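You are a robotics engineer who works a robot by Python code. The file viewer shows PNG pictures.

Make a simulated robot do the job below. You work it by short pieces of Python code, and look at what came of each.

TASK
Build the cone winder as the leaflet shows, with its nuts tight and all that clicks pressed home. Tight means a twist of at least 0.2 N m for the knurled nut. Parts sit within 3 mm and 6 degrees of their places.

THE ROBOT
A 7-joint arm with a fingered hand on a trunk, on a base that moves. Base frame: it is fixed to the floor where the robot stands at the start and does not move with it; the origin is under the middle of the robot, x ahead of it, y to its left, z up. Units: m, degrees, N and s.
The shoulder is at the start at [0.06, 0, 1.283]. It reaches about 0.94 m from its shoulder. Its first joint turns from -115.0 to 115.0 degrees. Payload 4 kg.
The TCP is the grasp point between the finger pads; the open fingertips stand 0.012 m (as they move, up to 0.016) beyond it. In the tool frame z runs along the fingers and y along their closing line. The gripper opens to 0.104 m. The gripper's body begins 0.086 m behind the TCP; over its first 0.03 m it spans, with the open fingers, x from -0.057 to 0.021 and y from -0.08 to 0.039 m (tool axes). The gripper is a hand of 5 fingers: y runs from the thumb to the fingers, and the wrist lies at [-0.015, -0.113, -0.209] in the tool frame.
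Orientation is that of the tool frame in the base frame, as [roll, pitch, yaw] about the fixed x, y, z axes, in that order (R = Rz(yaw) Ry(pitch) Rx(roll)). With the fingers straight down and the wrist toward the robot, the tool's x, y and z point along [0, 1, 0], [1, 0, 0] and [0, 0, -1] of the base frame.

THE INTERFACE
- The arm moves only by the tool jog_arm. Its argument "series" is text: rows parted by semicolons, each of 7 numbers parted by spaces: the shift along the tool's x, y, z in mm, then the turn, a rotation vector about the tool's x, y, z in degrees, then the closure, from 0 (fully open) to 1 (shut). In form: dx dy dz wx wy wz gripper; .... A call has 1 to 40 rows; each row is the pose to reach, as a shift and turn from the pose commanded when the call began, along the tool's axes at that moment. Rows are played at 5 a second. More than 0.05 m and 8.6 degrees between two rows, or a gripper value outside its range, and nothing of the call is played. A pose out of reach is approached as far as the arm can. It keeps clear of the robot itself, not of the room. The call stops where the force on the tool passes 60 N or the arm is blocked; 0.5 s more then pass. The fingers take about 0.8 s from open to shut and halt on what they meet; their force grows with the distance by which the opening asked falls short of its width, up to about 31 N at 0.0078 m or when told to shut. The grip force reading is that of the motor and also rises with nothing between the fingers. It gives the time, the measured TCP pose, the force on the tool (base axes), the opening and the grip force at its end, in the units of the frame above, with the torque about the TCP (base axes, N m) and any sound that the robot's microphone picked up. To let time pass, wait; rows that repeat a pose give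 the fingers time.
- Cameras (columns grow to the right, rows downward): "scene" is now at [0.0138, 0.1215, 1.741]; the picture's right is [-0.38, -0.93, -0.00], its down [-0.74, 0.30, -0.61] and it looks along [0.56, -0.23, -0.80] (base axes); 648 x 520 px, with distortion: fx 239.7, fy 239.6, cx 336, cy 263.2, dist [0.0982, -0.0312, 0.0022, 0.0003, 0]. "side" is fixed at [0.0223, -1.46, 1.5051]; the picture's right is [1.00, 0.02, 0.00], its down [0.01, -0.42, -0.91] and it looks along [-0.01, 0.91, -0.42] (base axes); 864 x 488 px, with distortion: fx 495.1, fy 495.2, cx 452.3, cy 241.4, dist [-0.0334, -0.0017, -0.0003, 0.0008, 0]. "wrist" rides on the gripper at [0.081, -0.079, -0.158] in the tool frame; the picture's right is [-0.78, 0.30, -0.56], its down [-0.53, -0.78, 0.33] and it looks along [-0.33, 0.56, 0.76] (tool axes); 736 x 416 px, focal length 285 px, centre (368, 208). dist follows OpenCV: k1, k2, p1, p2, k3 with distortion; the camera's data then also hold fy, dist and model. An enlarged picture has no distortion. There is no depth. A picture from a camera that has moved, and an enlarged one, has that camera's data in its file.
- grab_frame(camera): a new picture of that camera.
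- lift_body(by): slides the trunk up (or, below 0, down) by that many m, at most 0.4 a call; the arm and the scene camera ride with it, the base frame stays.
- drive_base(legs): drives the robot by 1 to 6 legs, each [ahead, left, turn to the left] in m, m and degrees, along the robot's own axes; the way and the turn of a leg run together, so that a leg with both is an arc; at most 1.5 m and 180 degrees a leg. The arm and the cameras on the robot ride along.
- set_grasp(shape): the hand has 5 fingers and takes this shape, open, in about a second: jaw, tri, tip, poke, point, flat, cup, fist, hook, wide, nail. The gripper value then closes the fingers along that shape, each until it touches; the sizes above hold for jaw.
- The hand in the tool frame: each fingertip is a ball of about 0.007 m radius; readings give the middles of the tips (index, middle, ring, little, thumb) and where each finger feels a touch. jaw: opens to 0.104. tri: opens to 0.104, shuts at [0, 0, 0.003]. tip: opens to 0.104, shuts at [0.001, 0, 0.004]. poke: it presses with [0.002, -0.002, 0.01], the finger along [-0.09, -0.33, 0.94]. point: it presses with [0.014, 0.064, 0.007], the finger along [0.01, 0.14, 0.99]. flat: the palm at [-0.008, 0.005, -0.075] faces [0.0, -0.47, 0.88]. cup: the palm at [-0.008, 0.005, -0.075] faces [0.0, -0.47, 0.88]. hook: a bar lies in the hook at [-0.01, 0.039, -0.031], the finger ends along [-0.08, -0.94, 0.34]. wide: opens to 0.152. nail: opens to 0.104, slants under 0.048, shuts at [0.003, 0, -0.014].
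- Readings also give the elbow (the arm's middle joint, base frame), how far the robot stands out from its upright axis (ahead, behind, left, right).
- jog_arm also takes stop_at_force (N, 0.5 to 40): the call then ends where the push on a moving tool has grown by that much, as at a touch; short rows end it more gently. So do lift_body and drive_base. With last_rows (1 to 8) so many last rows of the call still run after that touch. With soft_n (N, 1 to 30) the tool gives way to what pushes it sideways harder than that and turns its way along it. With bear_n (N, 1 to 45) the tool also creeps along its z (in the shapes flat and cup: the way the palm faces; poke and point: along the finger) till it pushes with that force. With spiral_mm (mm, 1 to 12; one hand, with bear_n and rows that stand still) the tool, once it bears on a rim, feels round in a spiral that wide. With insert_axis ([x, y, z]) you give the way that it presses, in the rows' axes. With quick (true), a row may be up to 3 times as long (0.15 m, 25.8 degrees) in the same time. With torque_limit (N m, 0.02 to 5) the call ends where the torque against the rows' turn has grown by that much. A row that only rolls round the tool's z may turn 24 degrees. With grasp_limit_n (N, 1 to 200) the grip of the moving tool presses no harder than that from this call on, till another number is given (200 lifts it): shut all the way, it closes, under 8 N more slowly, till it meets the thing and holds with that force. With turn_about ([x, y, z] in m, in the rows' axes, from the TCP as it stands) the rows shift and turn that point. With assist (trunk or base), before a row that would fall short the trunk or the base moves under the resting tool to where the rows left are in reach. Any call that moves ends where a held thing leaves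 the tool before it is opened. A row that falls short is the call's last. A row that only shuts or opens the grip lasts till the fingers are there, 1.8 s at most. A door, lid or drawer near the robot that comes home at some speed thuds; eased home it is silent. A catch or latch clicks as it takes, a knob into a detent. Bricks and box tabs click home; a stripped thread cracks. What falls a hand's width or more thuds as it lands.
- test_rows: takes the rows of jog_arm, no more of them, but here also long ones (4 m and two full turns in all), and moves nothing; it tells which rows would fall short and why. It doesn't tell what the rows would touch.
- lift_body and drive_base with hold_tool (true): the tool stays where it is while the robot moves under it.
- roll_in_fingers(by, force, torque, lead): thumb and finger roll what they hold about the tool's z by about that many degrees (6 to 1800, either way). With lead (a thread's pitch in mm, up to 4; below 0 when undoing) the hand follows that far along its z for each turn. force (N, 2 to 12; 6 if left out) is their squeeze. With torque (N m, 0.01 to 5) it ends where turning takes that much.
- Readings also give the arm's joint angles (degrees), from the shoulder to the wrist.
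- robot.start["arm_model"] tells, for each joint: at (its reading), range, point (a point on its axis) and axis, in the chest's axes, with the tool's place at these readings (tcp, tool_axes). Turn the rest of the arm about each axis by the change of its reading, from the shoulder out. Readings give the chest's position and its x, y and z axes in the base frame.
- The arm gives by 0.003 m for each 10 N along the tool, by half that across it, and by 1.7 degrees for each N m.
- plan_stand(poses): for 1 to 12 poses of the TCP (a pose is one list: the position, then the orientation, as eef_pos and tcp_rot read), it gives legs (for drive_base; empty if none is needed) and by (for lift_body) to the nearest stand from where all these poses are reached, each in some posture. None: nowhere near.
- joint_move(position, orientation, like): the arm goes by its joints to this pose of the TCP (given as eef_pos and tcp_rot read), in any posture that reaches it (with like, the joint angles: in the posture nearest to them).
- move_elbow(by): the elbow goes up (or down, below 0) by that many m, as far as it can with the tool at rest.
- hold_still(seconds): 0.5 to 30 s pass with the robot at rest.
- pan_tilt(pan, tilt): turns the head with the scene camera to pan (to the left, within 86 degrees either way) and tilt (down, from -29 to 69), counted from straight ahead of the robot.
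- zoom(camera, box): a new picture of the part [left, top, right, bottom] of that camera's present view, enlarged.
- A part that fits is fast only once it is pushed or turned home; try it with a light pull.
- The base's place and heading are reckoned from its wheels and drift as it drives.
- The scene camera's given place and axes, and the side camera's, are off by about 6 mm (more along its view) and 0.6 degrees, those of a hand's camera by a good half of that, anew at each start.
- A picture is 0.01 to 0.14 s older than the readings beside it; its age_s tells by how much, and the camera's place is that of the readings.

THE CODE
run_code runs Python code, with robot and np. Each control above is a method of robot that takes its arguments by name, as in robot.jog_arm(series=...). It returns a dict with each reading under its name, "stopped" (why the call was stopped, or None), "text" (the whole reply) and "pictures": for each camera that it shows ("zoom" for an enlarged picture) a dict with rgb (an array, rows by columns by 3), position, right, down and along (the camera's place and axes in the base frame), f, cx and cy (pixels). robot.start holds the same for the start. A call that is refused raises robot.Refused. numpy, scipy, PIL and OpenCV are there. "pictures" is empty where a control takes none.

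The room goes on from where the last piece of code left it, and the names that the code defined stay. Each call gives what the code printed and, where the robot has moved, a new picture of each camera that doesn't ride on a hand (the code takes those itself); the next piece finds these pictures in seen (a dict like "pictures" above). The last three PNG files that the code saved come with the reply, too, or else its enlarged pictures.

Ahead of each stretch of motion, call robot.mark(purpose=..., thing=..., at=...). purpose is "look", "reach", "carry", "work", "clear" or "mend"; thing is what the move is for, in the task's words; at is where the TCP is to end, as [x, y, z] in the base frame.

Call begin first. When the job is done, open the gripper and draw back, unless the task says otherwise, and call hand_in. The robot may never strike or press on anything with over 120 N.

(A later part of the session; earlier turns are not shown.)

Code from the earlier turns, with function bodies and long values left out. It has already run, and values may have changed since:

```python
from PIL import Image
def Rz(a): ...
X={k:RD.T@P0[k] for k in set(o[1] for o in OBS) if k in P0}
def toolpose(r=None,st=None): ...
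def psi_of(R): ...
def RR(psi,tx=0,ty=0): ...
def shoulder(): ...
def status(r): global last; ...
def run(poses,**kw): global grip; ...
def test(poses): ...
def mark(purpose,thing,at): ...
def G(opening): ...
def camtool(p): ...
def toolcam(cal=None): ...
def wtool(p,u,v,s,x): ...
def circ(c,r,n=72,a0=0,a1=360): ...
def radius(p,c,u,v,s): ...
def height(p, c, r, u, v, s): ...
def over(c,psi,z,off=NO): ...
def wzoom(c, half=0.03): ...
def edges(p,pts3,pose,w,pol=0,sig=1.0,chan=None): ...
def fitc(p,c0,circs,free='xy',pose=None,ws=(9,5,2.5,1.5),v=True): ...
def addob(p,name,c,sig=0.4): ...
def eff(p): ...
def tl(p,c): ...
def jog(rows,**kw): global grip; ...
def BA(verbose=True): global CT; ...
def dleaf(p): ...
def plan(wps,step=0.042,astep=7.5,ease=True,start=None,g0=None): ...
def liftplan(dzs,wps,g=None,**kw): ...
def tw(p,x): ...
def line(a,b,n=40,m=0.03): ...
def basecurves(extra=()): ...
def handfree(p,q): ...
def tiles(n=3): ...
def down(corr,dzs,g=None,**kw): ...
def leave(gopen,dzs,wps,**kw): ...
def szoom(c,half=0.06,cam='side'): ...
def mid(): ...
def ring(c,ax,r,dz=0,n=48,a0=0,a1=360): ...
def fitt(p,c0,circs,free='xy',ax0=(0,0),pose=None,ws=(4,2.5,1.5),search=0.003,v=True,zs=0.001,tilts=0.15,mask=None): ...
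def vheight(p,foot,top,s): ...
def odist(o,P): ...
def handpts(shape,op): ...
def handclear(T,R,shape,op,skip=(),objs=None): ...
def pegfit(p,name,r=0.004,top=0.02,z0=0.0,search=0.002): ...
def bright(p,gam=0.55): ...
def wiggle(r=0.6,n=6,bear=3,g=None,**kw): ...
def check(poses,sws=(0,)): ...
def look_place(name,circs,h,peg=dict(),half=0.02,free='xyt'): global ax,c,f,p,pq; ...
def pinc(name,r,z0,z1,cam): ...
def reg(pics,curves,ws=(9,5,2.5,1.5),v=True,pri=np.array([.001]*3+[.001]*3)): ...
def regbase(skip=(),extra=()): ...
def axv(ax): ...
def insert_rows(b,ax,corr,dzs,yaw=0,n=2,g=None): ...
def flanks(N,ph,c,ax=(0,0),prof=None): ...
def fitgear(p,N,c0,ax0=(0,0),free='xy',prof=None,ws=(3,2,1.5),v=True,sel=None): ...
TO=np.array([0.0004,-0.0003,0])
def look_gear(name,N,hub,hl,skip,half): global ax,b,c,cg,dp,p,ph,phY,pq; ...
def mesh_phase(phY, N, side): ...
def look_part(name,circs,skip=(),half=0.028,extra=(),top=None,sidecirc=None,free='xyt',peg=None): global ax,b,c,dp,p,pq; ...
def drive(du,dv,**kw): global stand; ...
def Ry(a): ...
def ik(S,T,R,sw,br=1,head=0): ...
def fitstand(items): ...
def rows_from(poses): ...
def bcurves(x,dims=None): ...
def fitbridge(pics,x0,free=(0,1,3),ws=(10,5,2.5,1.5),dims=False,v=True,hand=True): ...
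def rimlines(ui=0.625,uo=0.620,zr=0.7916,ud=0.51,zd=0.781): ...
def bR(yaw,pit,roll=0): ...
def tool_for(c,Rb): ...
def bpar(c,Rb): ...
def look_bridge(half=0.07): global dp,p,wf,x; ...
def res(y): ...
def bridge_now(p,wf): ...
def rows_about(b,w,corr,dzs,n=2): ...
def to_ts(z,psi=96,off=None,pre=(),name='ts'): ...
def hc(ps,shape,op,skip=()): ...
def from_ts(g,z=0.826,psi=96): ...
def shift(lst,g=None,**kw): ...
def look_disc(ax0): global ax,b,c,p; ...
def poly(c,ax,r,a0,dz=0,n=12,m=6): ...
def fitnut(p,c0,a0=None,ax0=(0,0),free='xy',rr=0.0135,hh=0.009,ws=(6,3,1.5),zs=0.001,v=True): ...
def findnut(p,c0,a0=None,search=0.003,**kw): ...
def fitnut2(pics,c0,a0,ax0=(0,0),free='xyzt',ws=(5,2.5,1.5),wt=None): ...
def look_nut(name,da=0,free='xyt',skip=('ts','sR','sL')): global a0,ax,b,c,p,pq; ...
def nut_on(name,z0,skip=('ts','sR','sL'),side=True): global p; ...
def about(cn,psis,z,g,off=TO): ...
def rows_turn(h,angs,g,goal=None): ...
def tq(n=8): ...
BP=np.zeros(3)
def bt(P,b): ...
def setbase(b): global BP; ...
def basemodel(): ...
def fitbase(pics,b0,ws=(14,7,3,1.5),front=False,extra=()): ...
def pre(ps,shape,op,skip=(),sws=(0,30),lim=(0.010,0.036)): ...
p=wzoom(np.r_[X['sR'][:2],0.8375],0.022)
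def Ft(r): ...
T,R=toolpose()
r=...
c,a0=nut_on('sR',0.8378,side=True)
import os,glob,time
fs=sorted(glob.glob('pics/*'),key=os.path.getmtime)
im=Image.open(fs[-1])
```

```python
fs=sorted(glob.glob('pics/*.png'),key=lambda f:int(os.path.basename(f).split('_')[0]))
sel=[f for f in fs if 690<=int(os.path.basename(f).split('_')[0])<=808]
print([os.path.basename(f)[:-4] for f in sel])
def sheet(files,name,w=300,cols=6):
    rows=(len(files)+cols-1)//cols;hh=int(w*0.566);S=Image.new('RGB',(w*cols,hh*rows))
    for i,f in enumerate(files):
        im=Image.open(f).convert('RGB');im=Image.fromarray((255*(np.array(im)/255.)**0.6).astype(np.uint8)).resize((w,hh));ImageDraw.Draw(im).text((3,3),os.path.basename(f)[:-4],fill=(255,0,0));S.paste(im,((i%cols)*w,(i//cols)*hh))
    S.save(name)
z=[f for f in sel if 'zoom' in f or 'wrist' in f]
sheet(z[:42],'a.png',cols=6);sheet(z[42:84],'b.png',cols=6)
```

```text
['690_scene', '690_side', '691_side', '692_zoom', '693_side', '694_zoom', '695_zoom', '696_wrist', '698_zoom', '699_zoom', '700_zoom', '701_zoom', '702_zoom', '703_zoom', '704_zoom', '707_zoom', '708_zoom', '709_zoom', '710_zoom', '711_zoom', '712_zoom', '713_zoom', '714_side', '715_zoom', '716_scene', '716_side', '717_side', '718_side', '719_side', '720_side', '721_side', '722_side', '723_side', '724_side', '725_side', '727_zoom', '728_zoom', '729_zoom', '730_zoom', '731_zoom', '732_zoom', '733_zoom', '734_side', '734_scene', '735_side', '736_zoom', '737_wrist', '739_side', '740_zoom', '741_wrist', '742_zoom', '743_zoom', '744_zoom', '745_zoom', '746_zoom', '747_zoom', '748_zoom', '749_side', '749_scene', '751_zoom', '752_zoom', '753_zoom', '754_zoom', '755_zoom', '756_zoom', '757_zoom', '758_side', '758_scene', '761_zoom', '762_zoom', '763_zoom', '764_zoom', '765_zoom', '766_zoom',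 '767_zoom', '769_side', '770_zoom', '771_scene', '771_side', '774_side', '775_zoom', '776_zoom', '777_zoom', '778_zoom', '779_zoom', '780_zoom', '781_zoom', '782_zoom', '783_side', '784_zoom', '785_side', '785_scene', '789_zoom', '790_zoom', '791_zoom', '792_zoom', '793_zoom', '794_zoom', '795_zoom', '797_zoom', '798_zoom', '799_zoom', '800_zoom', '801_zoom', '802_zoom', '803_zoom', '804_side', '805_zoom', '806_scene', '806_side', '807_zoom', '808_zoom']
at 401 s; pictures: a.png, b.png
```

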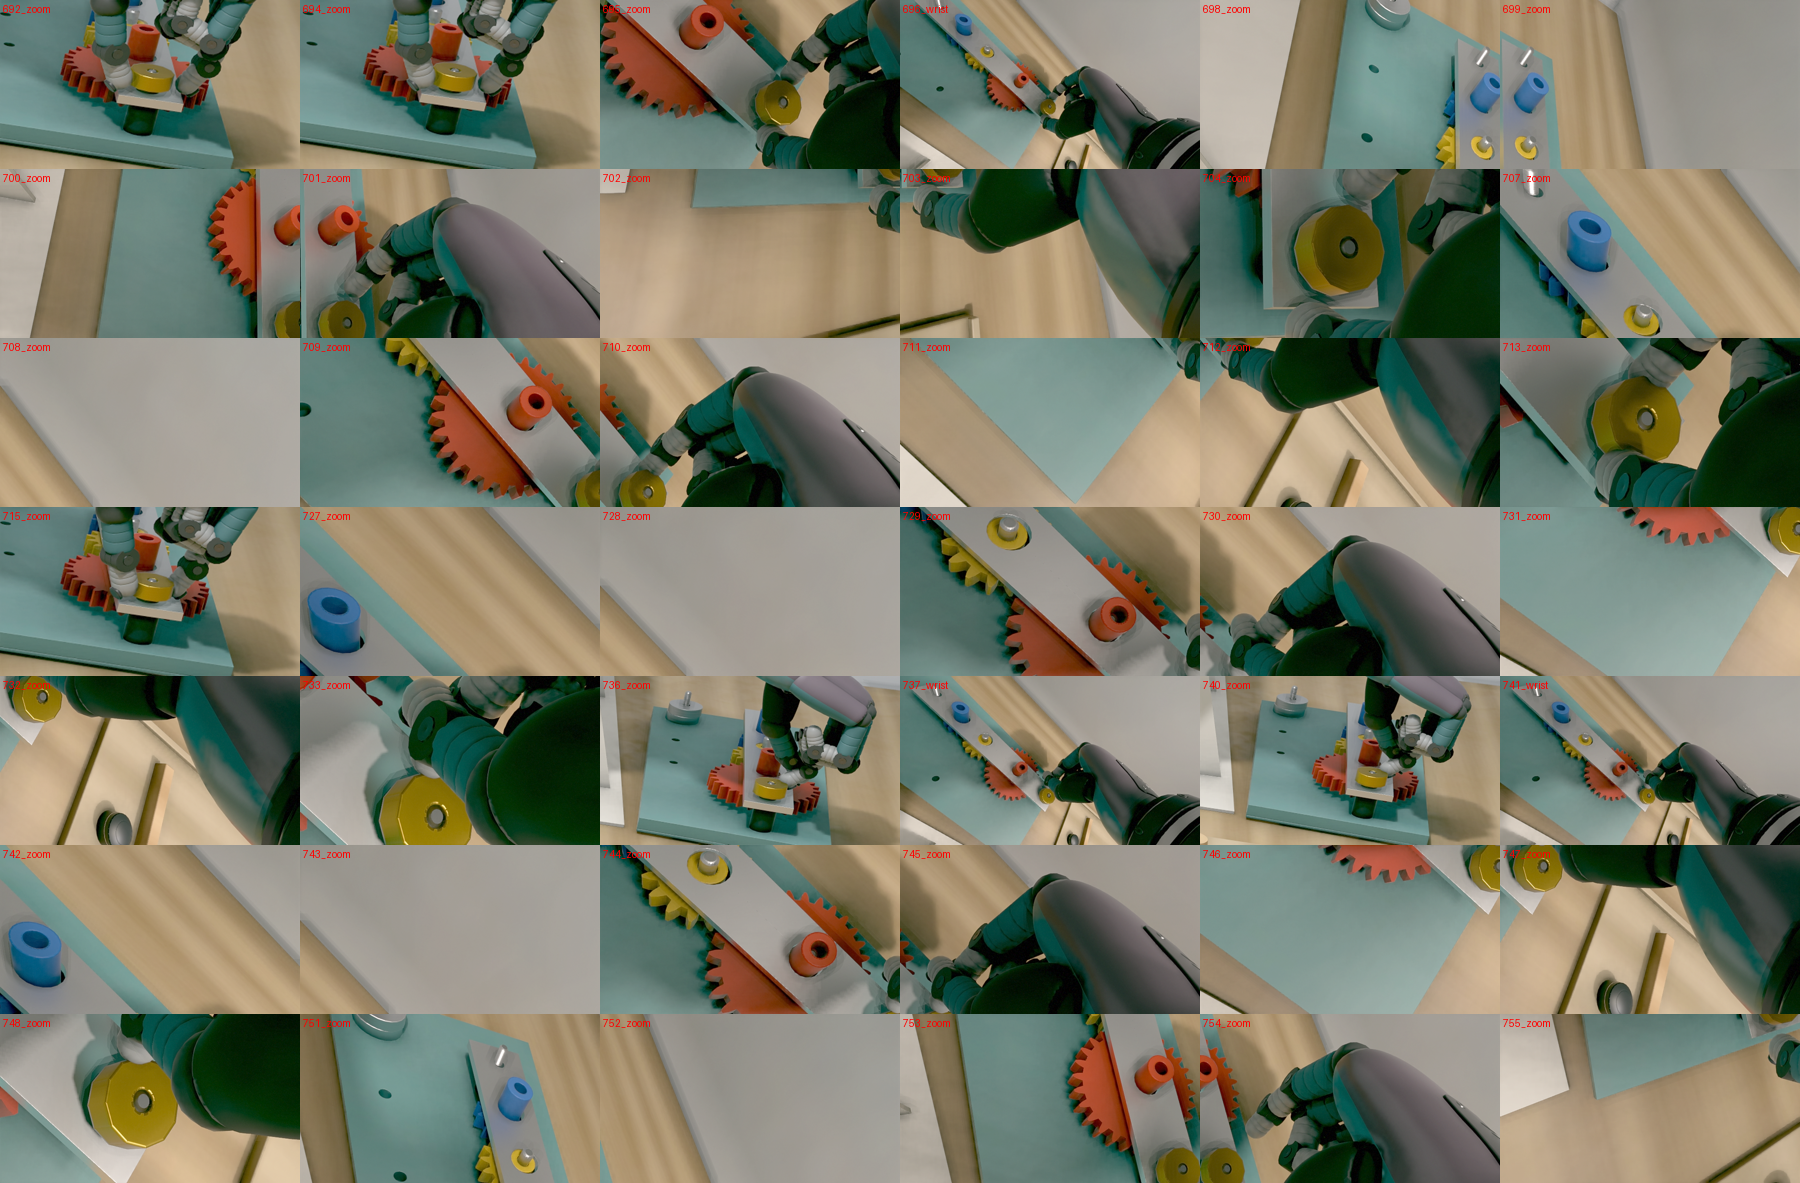

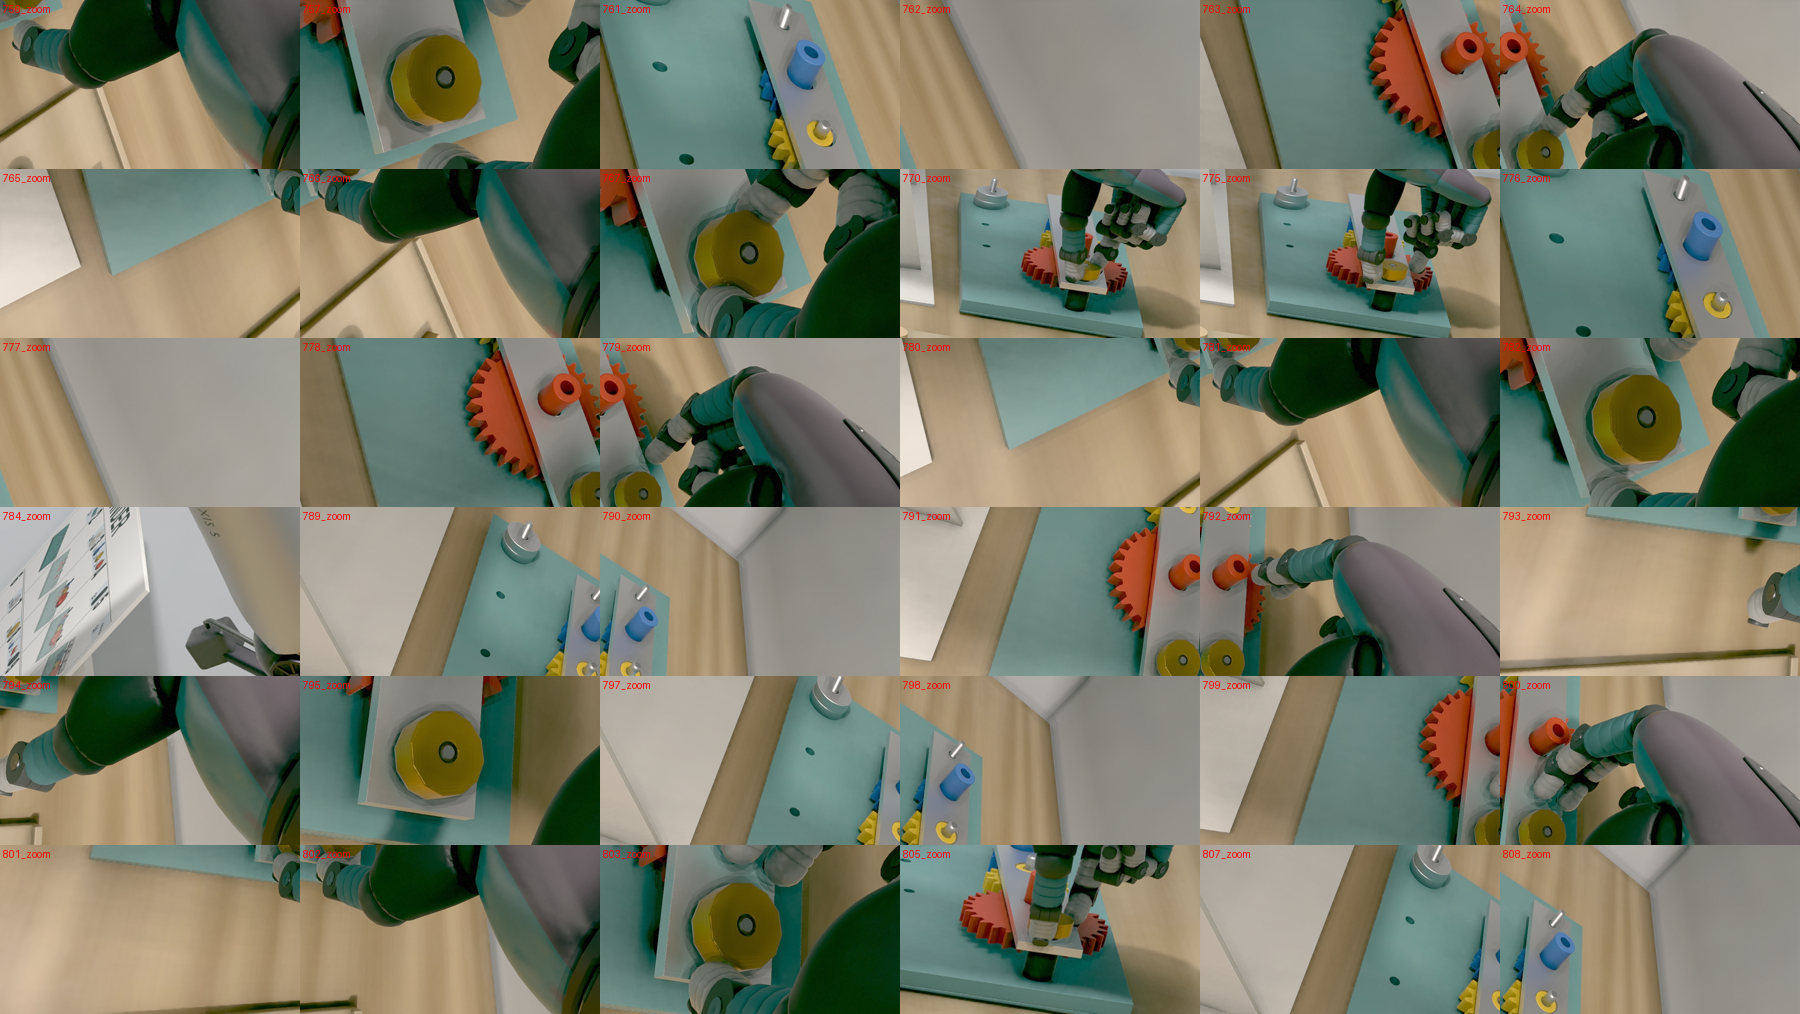

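```python
sheet([f'pics/{n}_zoom.png' for n in (704,713,715,733,757,767)],'a.png',w=736,cols=2)
```

```text
at 401 s; pictures: a.png
```

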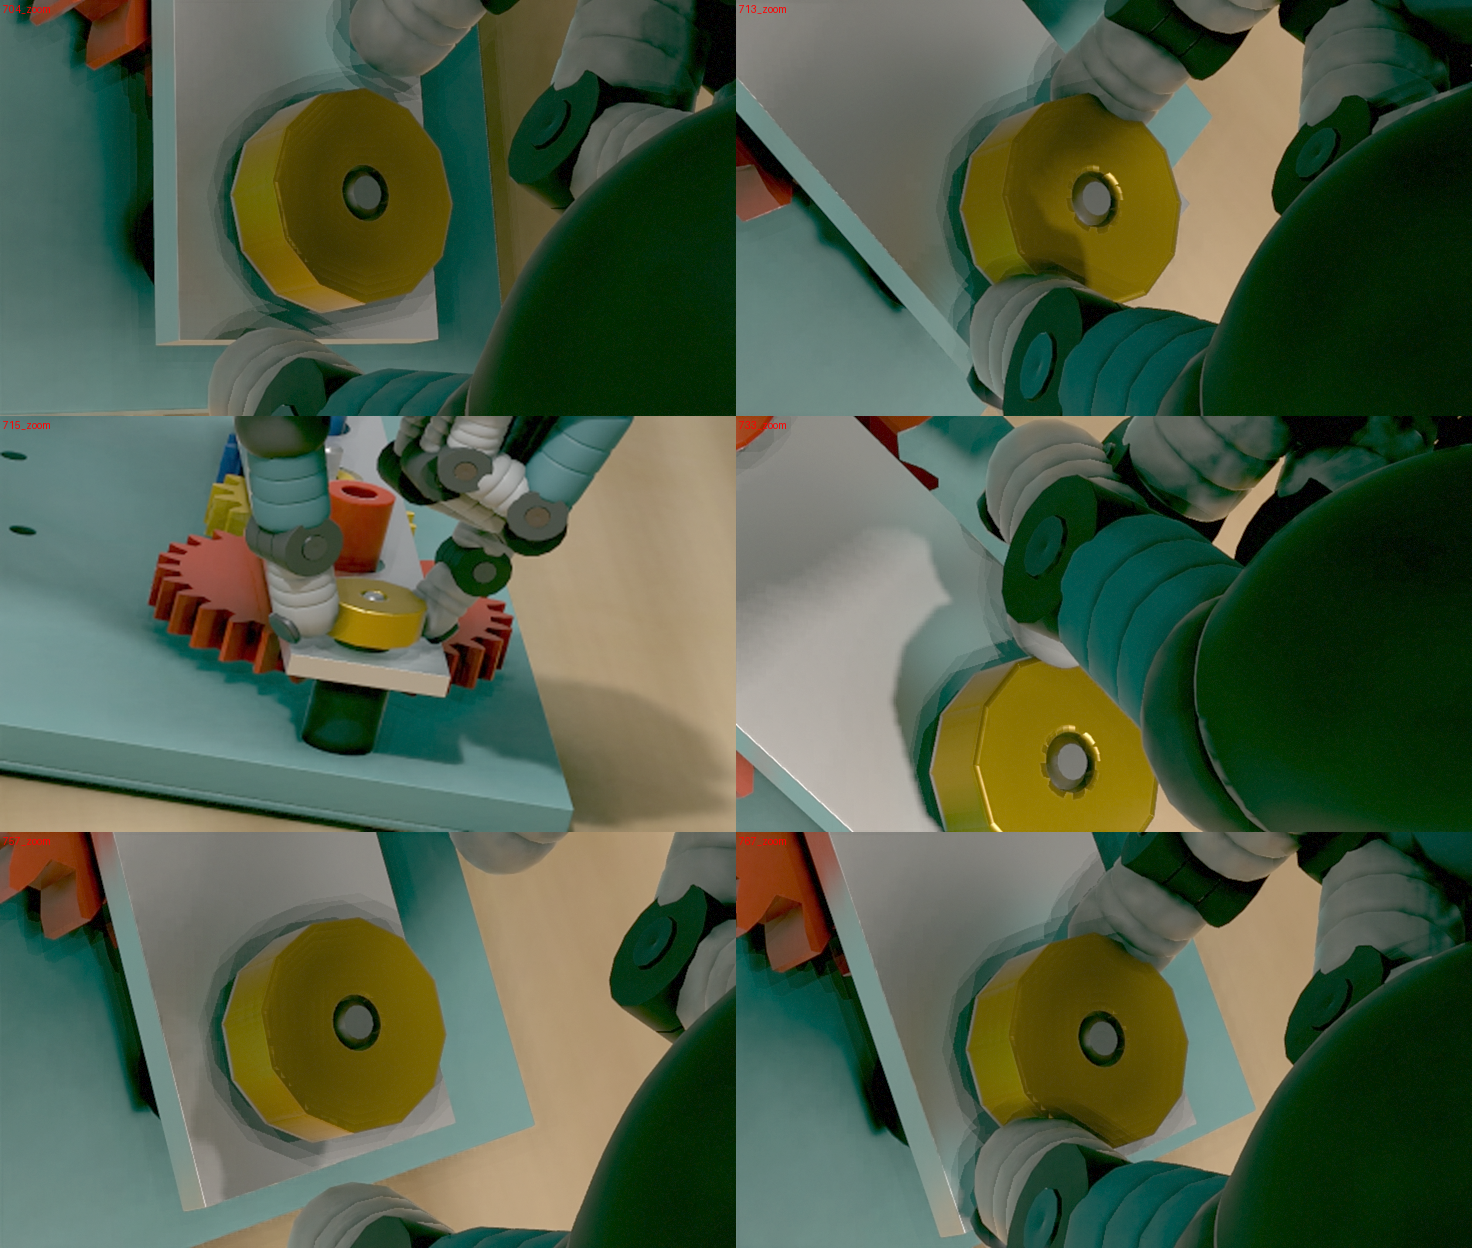

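```python
n_=X['sR'];go=G(0.036)
ps=leave(go,[0.006],[over(n_,45,0.856,TO)+(go,),over(n_,62,0.862,TO)+(go,)])
mark('clear','knurled nut',ps[-1][0]);pre(ps[1:],'tri',0.036,skip=('sR','bridge'));r=run(ps)
r=robot.set_grasp(shape='tip');grip=0;status(r)
go=G(0.035)
ps=plan([over(n_,70,0.860,TO)+(0.45,),over(n_,78,0.852,TO)+(go,),over(n_,80,0.8395,TO)+(go,)],astep=6,step=0.012)
print([(np.round(t[2],4),round(psi_of(R_)),round(g,2)) for t,R_,g in ps],min(handclear(t,R_,'tip',0.104*(1-g),skip=('sR',))[0] for t,R_,g in ps))
```

```text
rows 7 Lmax 0.589 leaf 0.054 shelf 0.078 cam 0.045 hand (np.float64(21.8), 'gR', 'index')
t403.5 stop=None TCP [0.8747 0.4106 0.8604] psi 62.0 tilt [ 0.4 -0.1] F [ 0.2 -0.3  0. ] tq [-0.01, -0.04, -0.01] open 0.0376 gf 0.0
   q [15.8, 83.7, 32.9, 65.3, 7.3, 22.4, -83.1] elbow [0.619 0.186 1.322] chest z 1.2825 L 0.590 leaf 0.114 shelf 0.103 cam 0.053 tips [0.0086, 0.025, 0.0039] [-0.001, -0.0259, 0.003]
    {"joints allow a turn about the tool's z of": [170.0, -60.0]}
t404.4 stop=None TCP [0.8747 0.4108 0.8602] psi 62.0 tilt [ 0.4 -0.1] F [ 0.6 -0.6 -1.1] tq [0.01, 0.0, 0.0] open 0.1024 gf 0.1
   q [15.8, 83.7, 32.9, 65.3, 7.4, 22.4, -83.1] elbow [0.619 0.186 1.322] chest z 1.2825 L 0.590 leaf 0.114 shelf 0.103 cam 0.053 tips [0.0014, 0.0575, 0.0034] [0.0001, -0.059, 0.0018]
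[(np.float64(0.8602), 65, 0.18), (np.float64(0.86), 69, 0.43), (np.float64(0.8577), 74, 0.58), (np.float64(0.8504), 78, 0.66), (np.float64(0.8428), 80, 0.66), (np.float64(0.8395), 80, 0.66)] (np.float64(3.4), 'bridge', 'index')
at 404 s; pictures: scene, side
```

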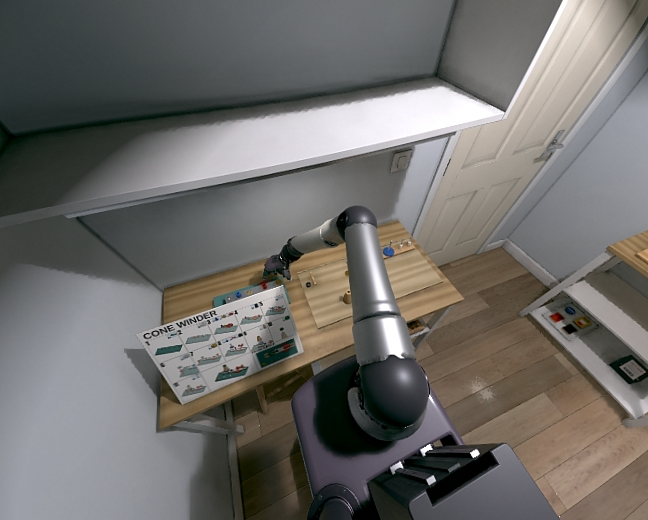

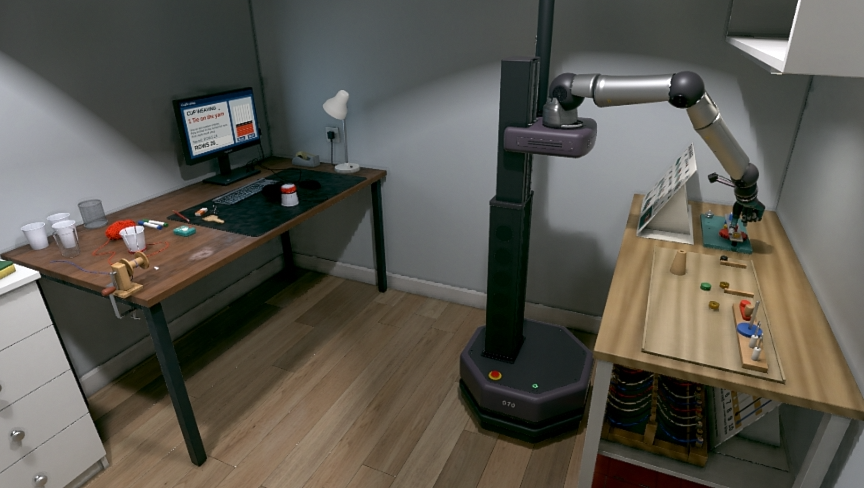

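```python
mark('reach','knurled nut',ps[-1][0]);r=run(ps)
sd=szoom(np.array([0.85,0.5,0.81]),0.08,'side');b_=fitbase([sd],BP);setbase(b_)
c,a0=nut_on('sR',0.8378);h=tl(p,c)
```

```text
t406.4 stop=None TCP [0.8746 0.4097 0.8403] psi 79.8 tilt [-0.4  0.2] F [0.1 0.5 0.6] tq [-0.01, 0.04, -0.01] open 0.034 gf 0.1
   q [14.3, 92.3, 35.8, 50.4, 2.4, 40.2, -96.4] elbow [0.623 0.191 1.28 ] chest z 1.2912 L 0.633 leaf 0.133 shelf 0.128 cam 0.094 tips [0.0003, 0.0248, 0.0043] [-0.0004, -0.0246, 0.0033]
    {"joints allow a turn about the tool's z of": [180.0, -30.0]}
base shift mm [ 0.94 -0.6 ] turn 0.21 inl 146 159
reg dp [ 0.56  1.49 -0.51] [-0.036  0.009 -0.025] n 140 inl 138 med 0.24
nut top z 0.8374 vertex 2.6  off axis mm [ 0.   -0.01] in tool [0.002  0.0015 0.002 ]
at 406 s; pictures: scene, side, a.png, b.png
```

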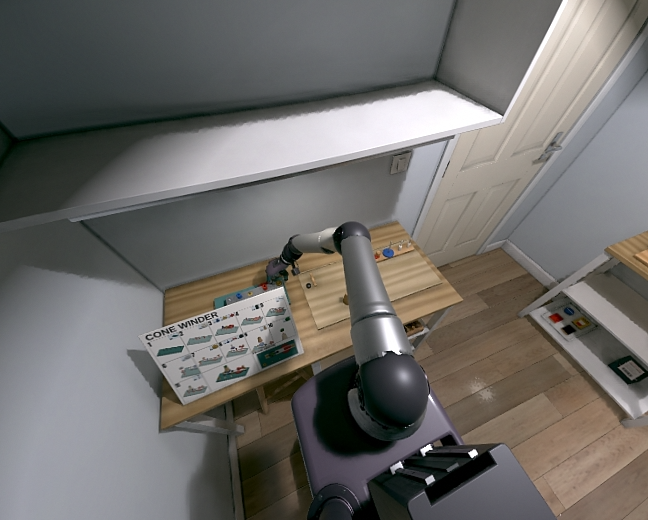

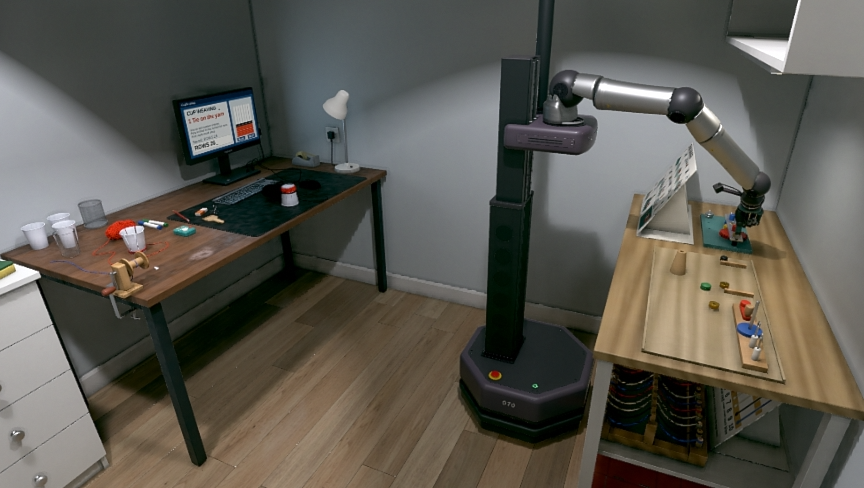

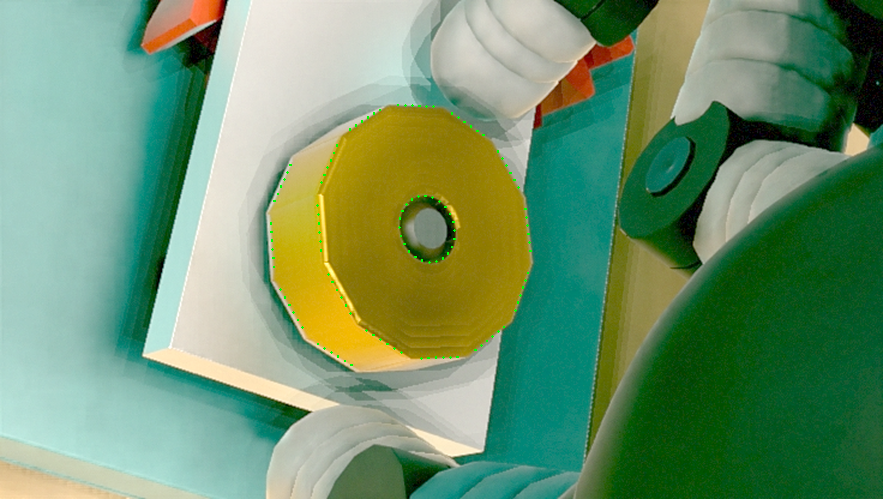

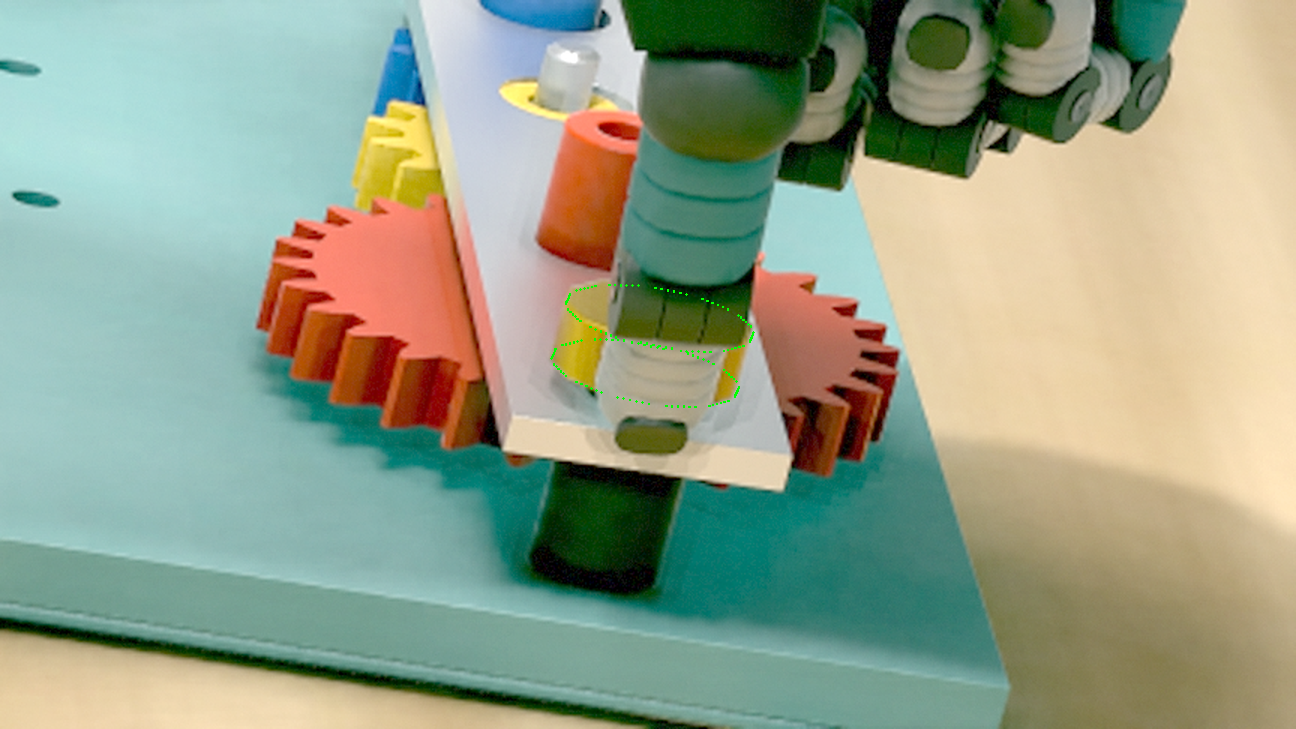

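```python
T,R=toolpose();mark('work','knurled nut',T+R@[0.002,0.0015,0.0025])
gq=G(0.016)
r=jog([[2.0,1.5,2.4,0,0,0,grip],[2.0,1.5,2.4,0,0,0,gq],[2.0,1.5,2.4,0,0,0,gq]],grasp_limit_n=26)
print(Ft(r),r['fingertips'][0],r['fingertips'][4])
c,a0=nut_on('sR',0.8378,side=False);h=tl(p,c)
if r['stopped'] is None and np.linalg.norm(h[:2])<0.0015:
    r=jog(rows_turn(h,[4,8,12],gq),torque_limit=0.24)
    print(Ft(r))
    c,a0=nut_on('sR',0.8378);h=tl(p,c)
```

```text
t408.2 stop=None TCP [0.8748 0.4118 0.8378] psi 79.6 tilt [-0.4  0.1] F [1.4 0.7 1.2] tq [0.05, -0.02, -0.07] open 0.0191 gf 17.4
   q [14.2, 92.5, 35.8, 50.6, 2.4, 39.7, -96.4] elbow [0.621 0.192 1.277] chest z 1.2913 L 0.633 leaf 0.130 shelf 0.131 cam 0.093 tips [0.0007, 0.0157, 0.0045] [0.0014, -0.0175, 0.0029]
    {'mean force': [1.0, -0.15, 0.96], 'touch': [[0.0024, 0.0116, 0.004], None, None, None, [0.0, -0.0121, 0.0017]], "joints allow a turn about the tool's z of": [180.0, -30.0]}
[-0.9  0.4 -1. ] [0.0007, 0.0157, 0.0045] [0.0014, -0.0175, 0.0029]
reg dp [ 0.26  1.49 -0.54] [-0.04  -0.007 -0.017] n 138 inl 135 med 0.26
nut top z 0.8376 vertex 2.3  off axis mm [-0.03  0.04] in tool [ 0.0009 -0.     -0.0005]
t409.5 stop=None TCP [0.8742 0.4124 0.8377] psi 68.1 tilt [-0.2  0.4] F [0.3 1.  1.5] tq [0.06, -0.03, 0.03] open 0.0192 gf 13.9
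   q [15.5, 90.0, 34.6, 58.1, 5.3, 28.3, -89.1] elbow [0.622 0.187 1.293] chest z 1.2913 L 0.613 leaf 0.118 shelf 0.120 cam 0.072 tips [0.0021, 0.0168, 0.0039] [-0.0016, -0.0168, 0.0027]
    {'touch': [[0.002, 0.0107, 0.0053], None, None, None, [-0.0019, -0.0121, 0.0019]], "joints allow a turn about the tool's z of": [170.0, -50.0]}
[ 0.1  1.1 -1.5]
reg dp [0.46 0.68 0.81] [-0.028  0.008 -0.027] n 148 inl 144 med 0.24
nut top z 0.8374 vertex 2.8  off axis mm [ 0.03 -0.09] in tool [-0.0004 -0.0001 -0.0001]
at 409 s; pictures: scene, side, a.png, b.png
```

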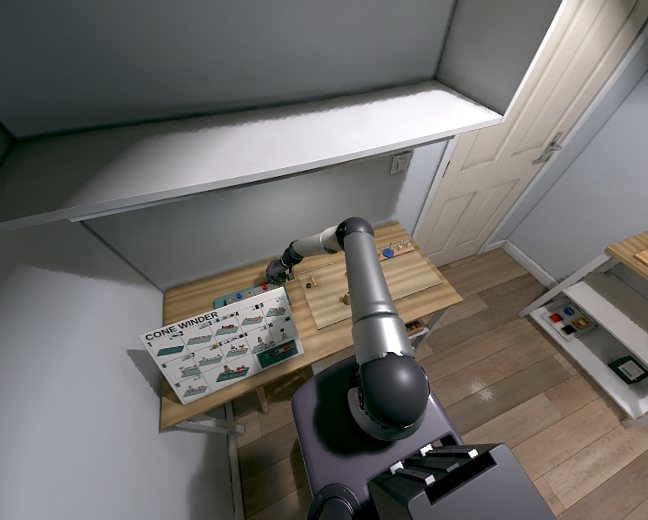

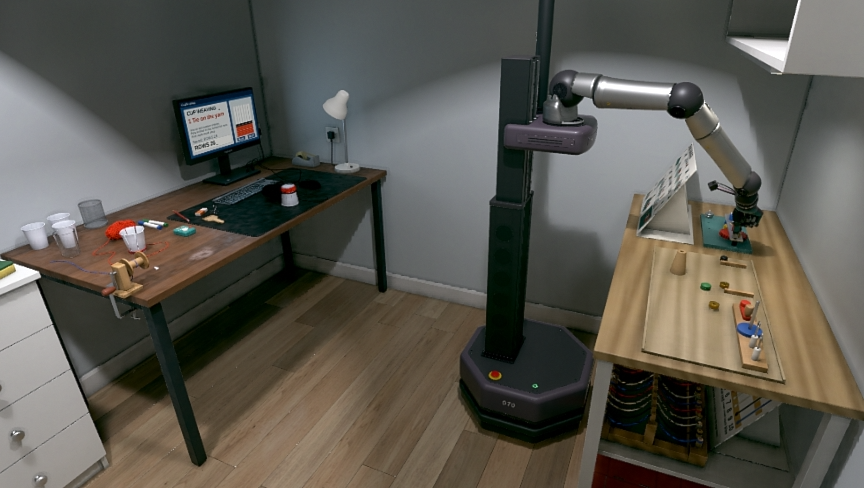

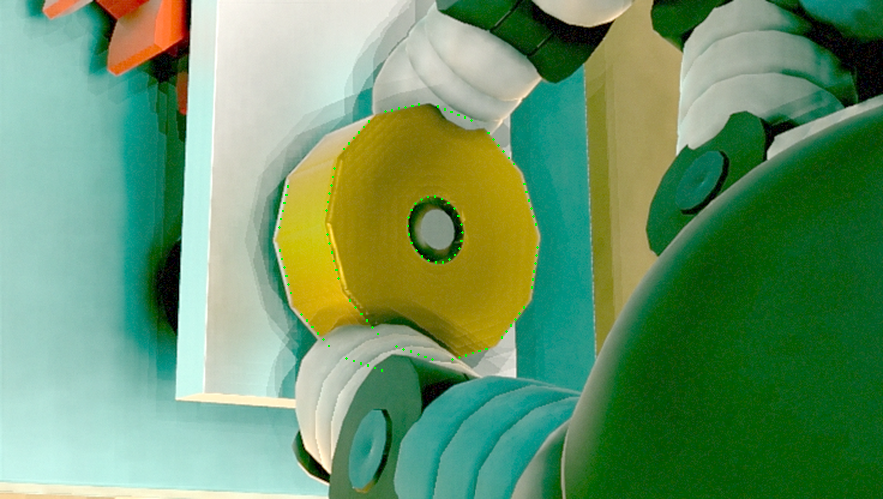

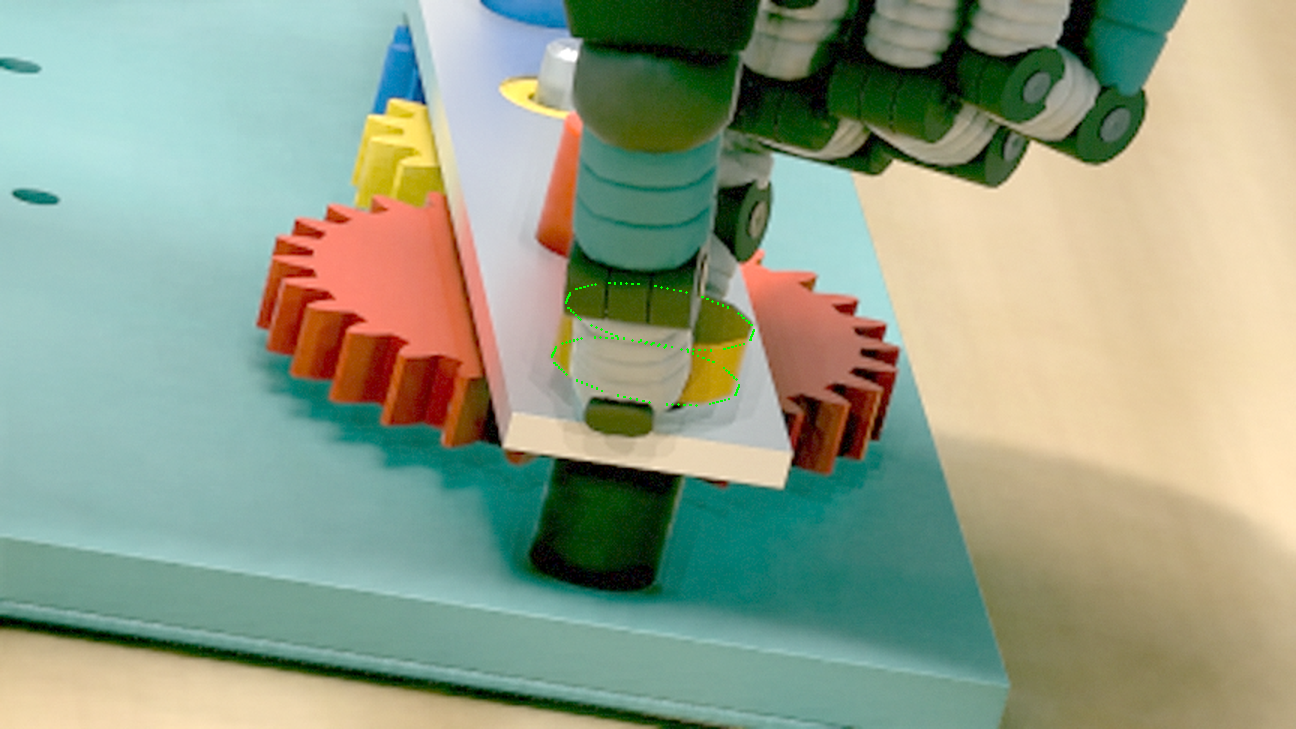

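```python
gq=G(0.013)
r=jog(rows_turn(h,[5,10,15],gq),torque_limit=0.22)
print(Ft(r))
c,a0=nut_on('sR',0.8378);h=tl(p,c)
```

```text
t410.7 stop=None TCP [0.8719 0.413  0.8377] psi 53.4 tilt [-0.3  0.5] F [0.  4.5 1.6] tq [0.1, -0.01, 0.22] open 0.0168 gf 16.9
   q [15.7, 87.2, 32.8, 66.0, 9.9, 14.1, -80.2] elbow [0.62  0.185 1.31 ] chest z 1.292 L 0.587 leaf 0.095 shelf 0.111 cam 0.053 tips [-0.0001, 0.0159, 0.0036] [-0.0041, -0.0171, 0.002]
    {'touch': [[-0.0002, 0.0127, 0.0044], None, None, None, [-0.0039, -0.0123, 0.0017]], "joints allow a turn about the tool's z of": [160.0, -60.0]}
[ 2.7  3.6 -1.6]
reg dp [0.23 0.29 1.47] [-0.059 -0.006  0.011] n 167 inl 166 med 0.23
nut top z 0.8378 vertex 2.0  off axis mm [ 0.01 -0.08] in tool [-0.0017 -0.0006 -0.0004]
at 411 s; pictures: scene, side, a.png, b.png
```

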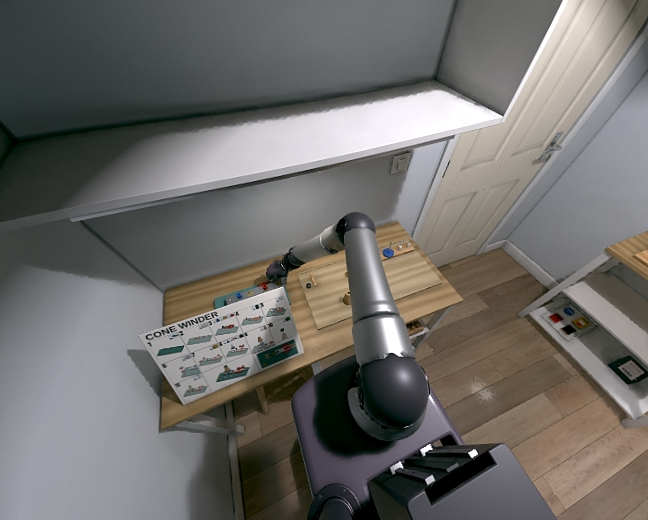

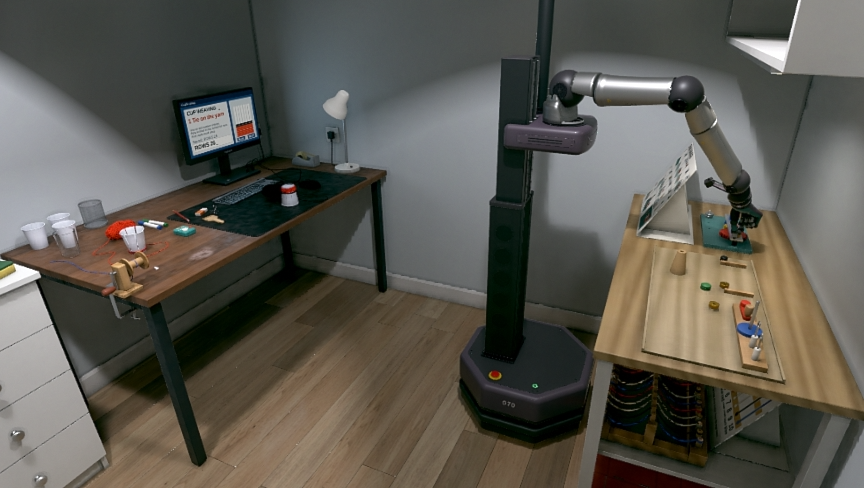

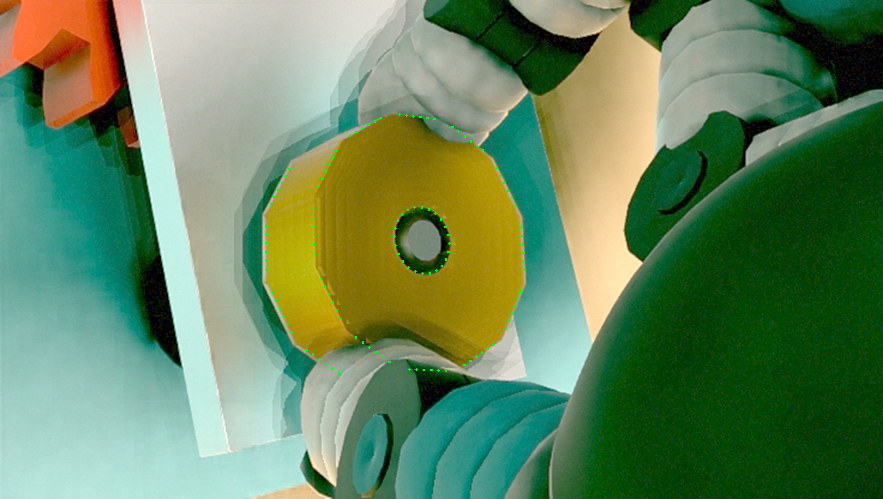

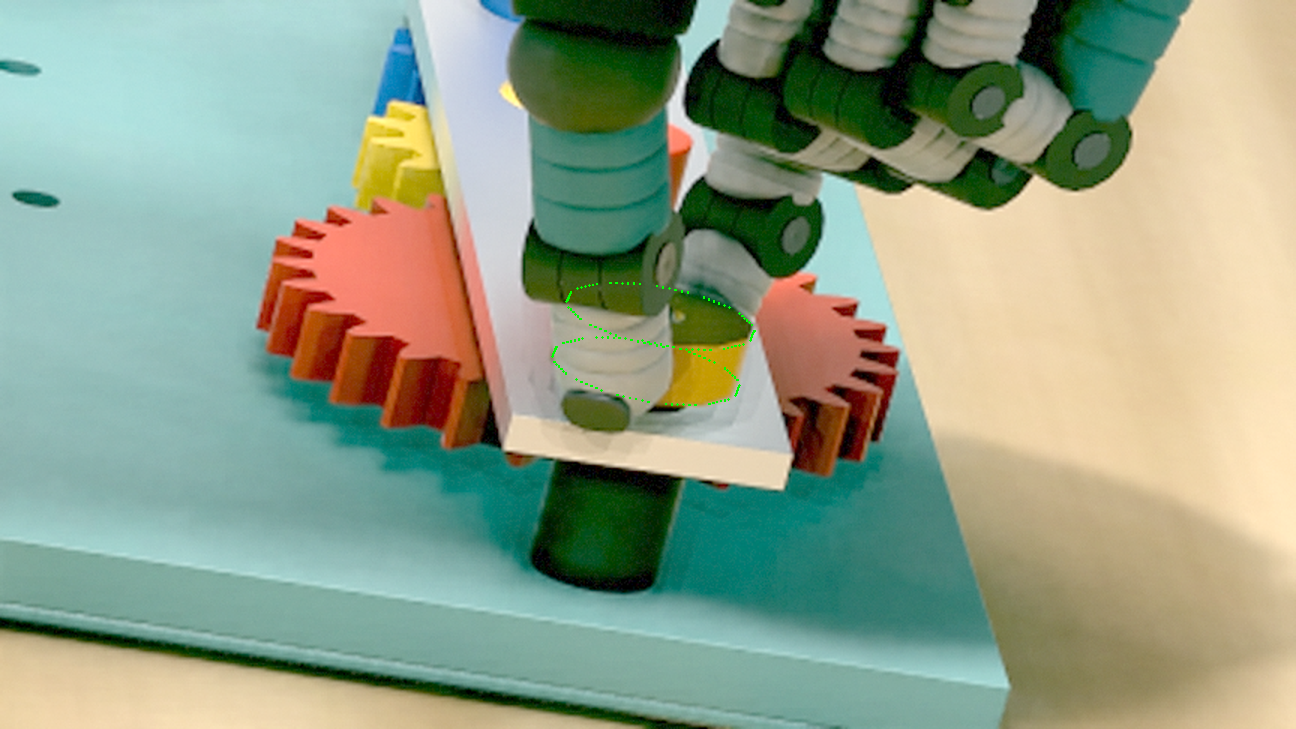

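```python
gq=G(0.0096)
r=jog(rows_turn(h,[2,4,6],gq,goal=h+[-0.0000,-0.0005,0]),torque_limit=0.12)
print(Ft(r))
c,a0=nut_on('sR',0.8378);h=tl(p,c)
```

```text
t412.0 stop=None TCP [0.8732 0.4125 0.8372] psi 47.4 tilt [0.1 0.5] F [-0.7  2.4  3.2] tq [0.06, -0.02, 0.36] open 0.0157 gf 24.5
   q [14.7, 86.1, 31.4, 68.1, 12.2, 9.2, -76.1] elbow [0.624 0.192 1.318] chest z 1.292 L 0.580 leaf 0.085 shelf 0.103 cam 0.054 tips [-0.0001, 0.0159, 0.0036] [-0.0041, -0.0174, 0.0021]
    {'touch': [[0.0006, 0.0115, 0.0044], None, None, None, [-0.0029, -0.0128, 0.0024]], "joints allow a turn about the tool's z of": [150.0, -70.0]}
[ 2.2  1.3 -3.2]
reg dp [ 1.93 -0.07  0.67] [-0.013  0.001  0.008] n 148 inl 148 med 0.24
nut top z 0.8377 vertex 27.2  off axis mm [-0.01 -0.22] in tool [-0.001  -0.0009 -0.0004]
at 412 s; pictures: scene, side, a.png, b.png
```

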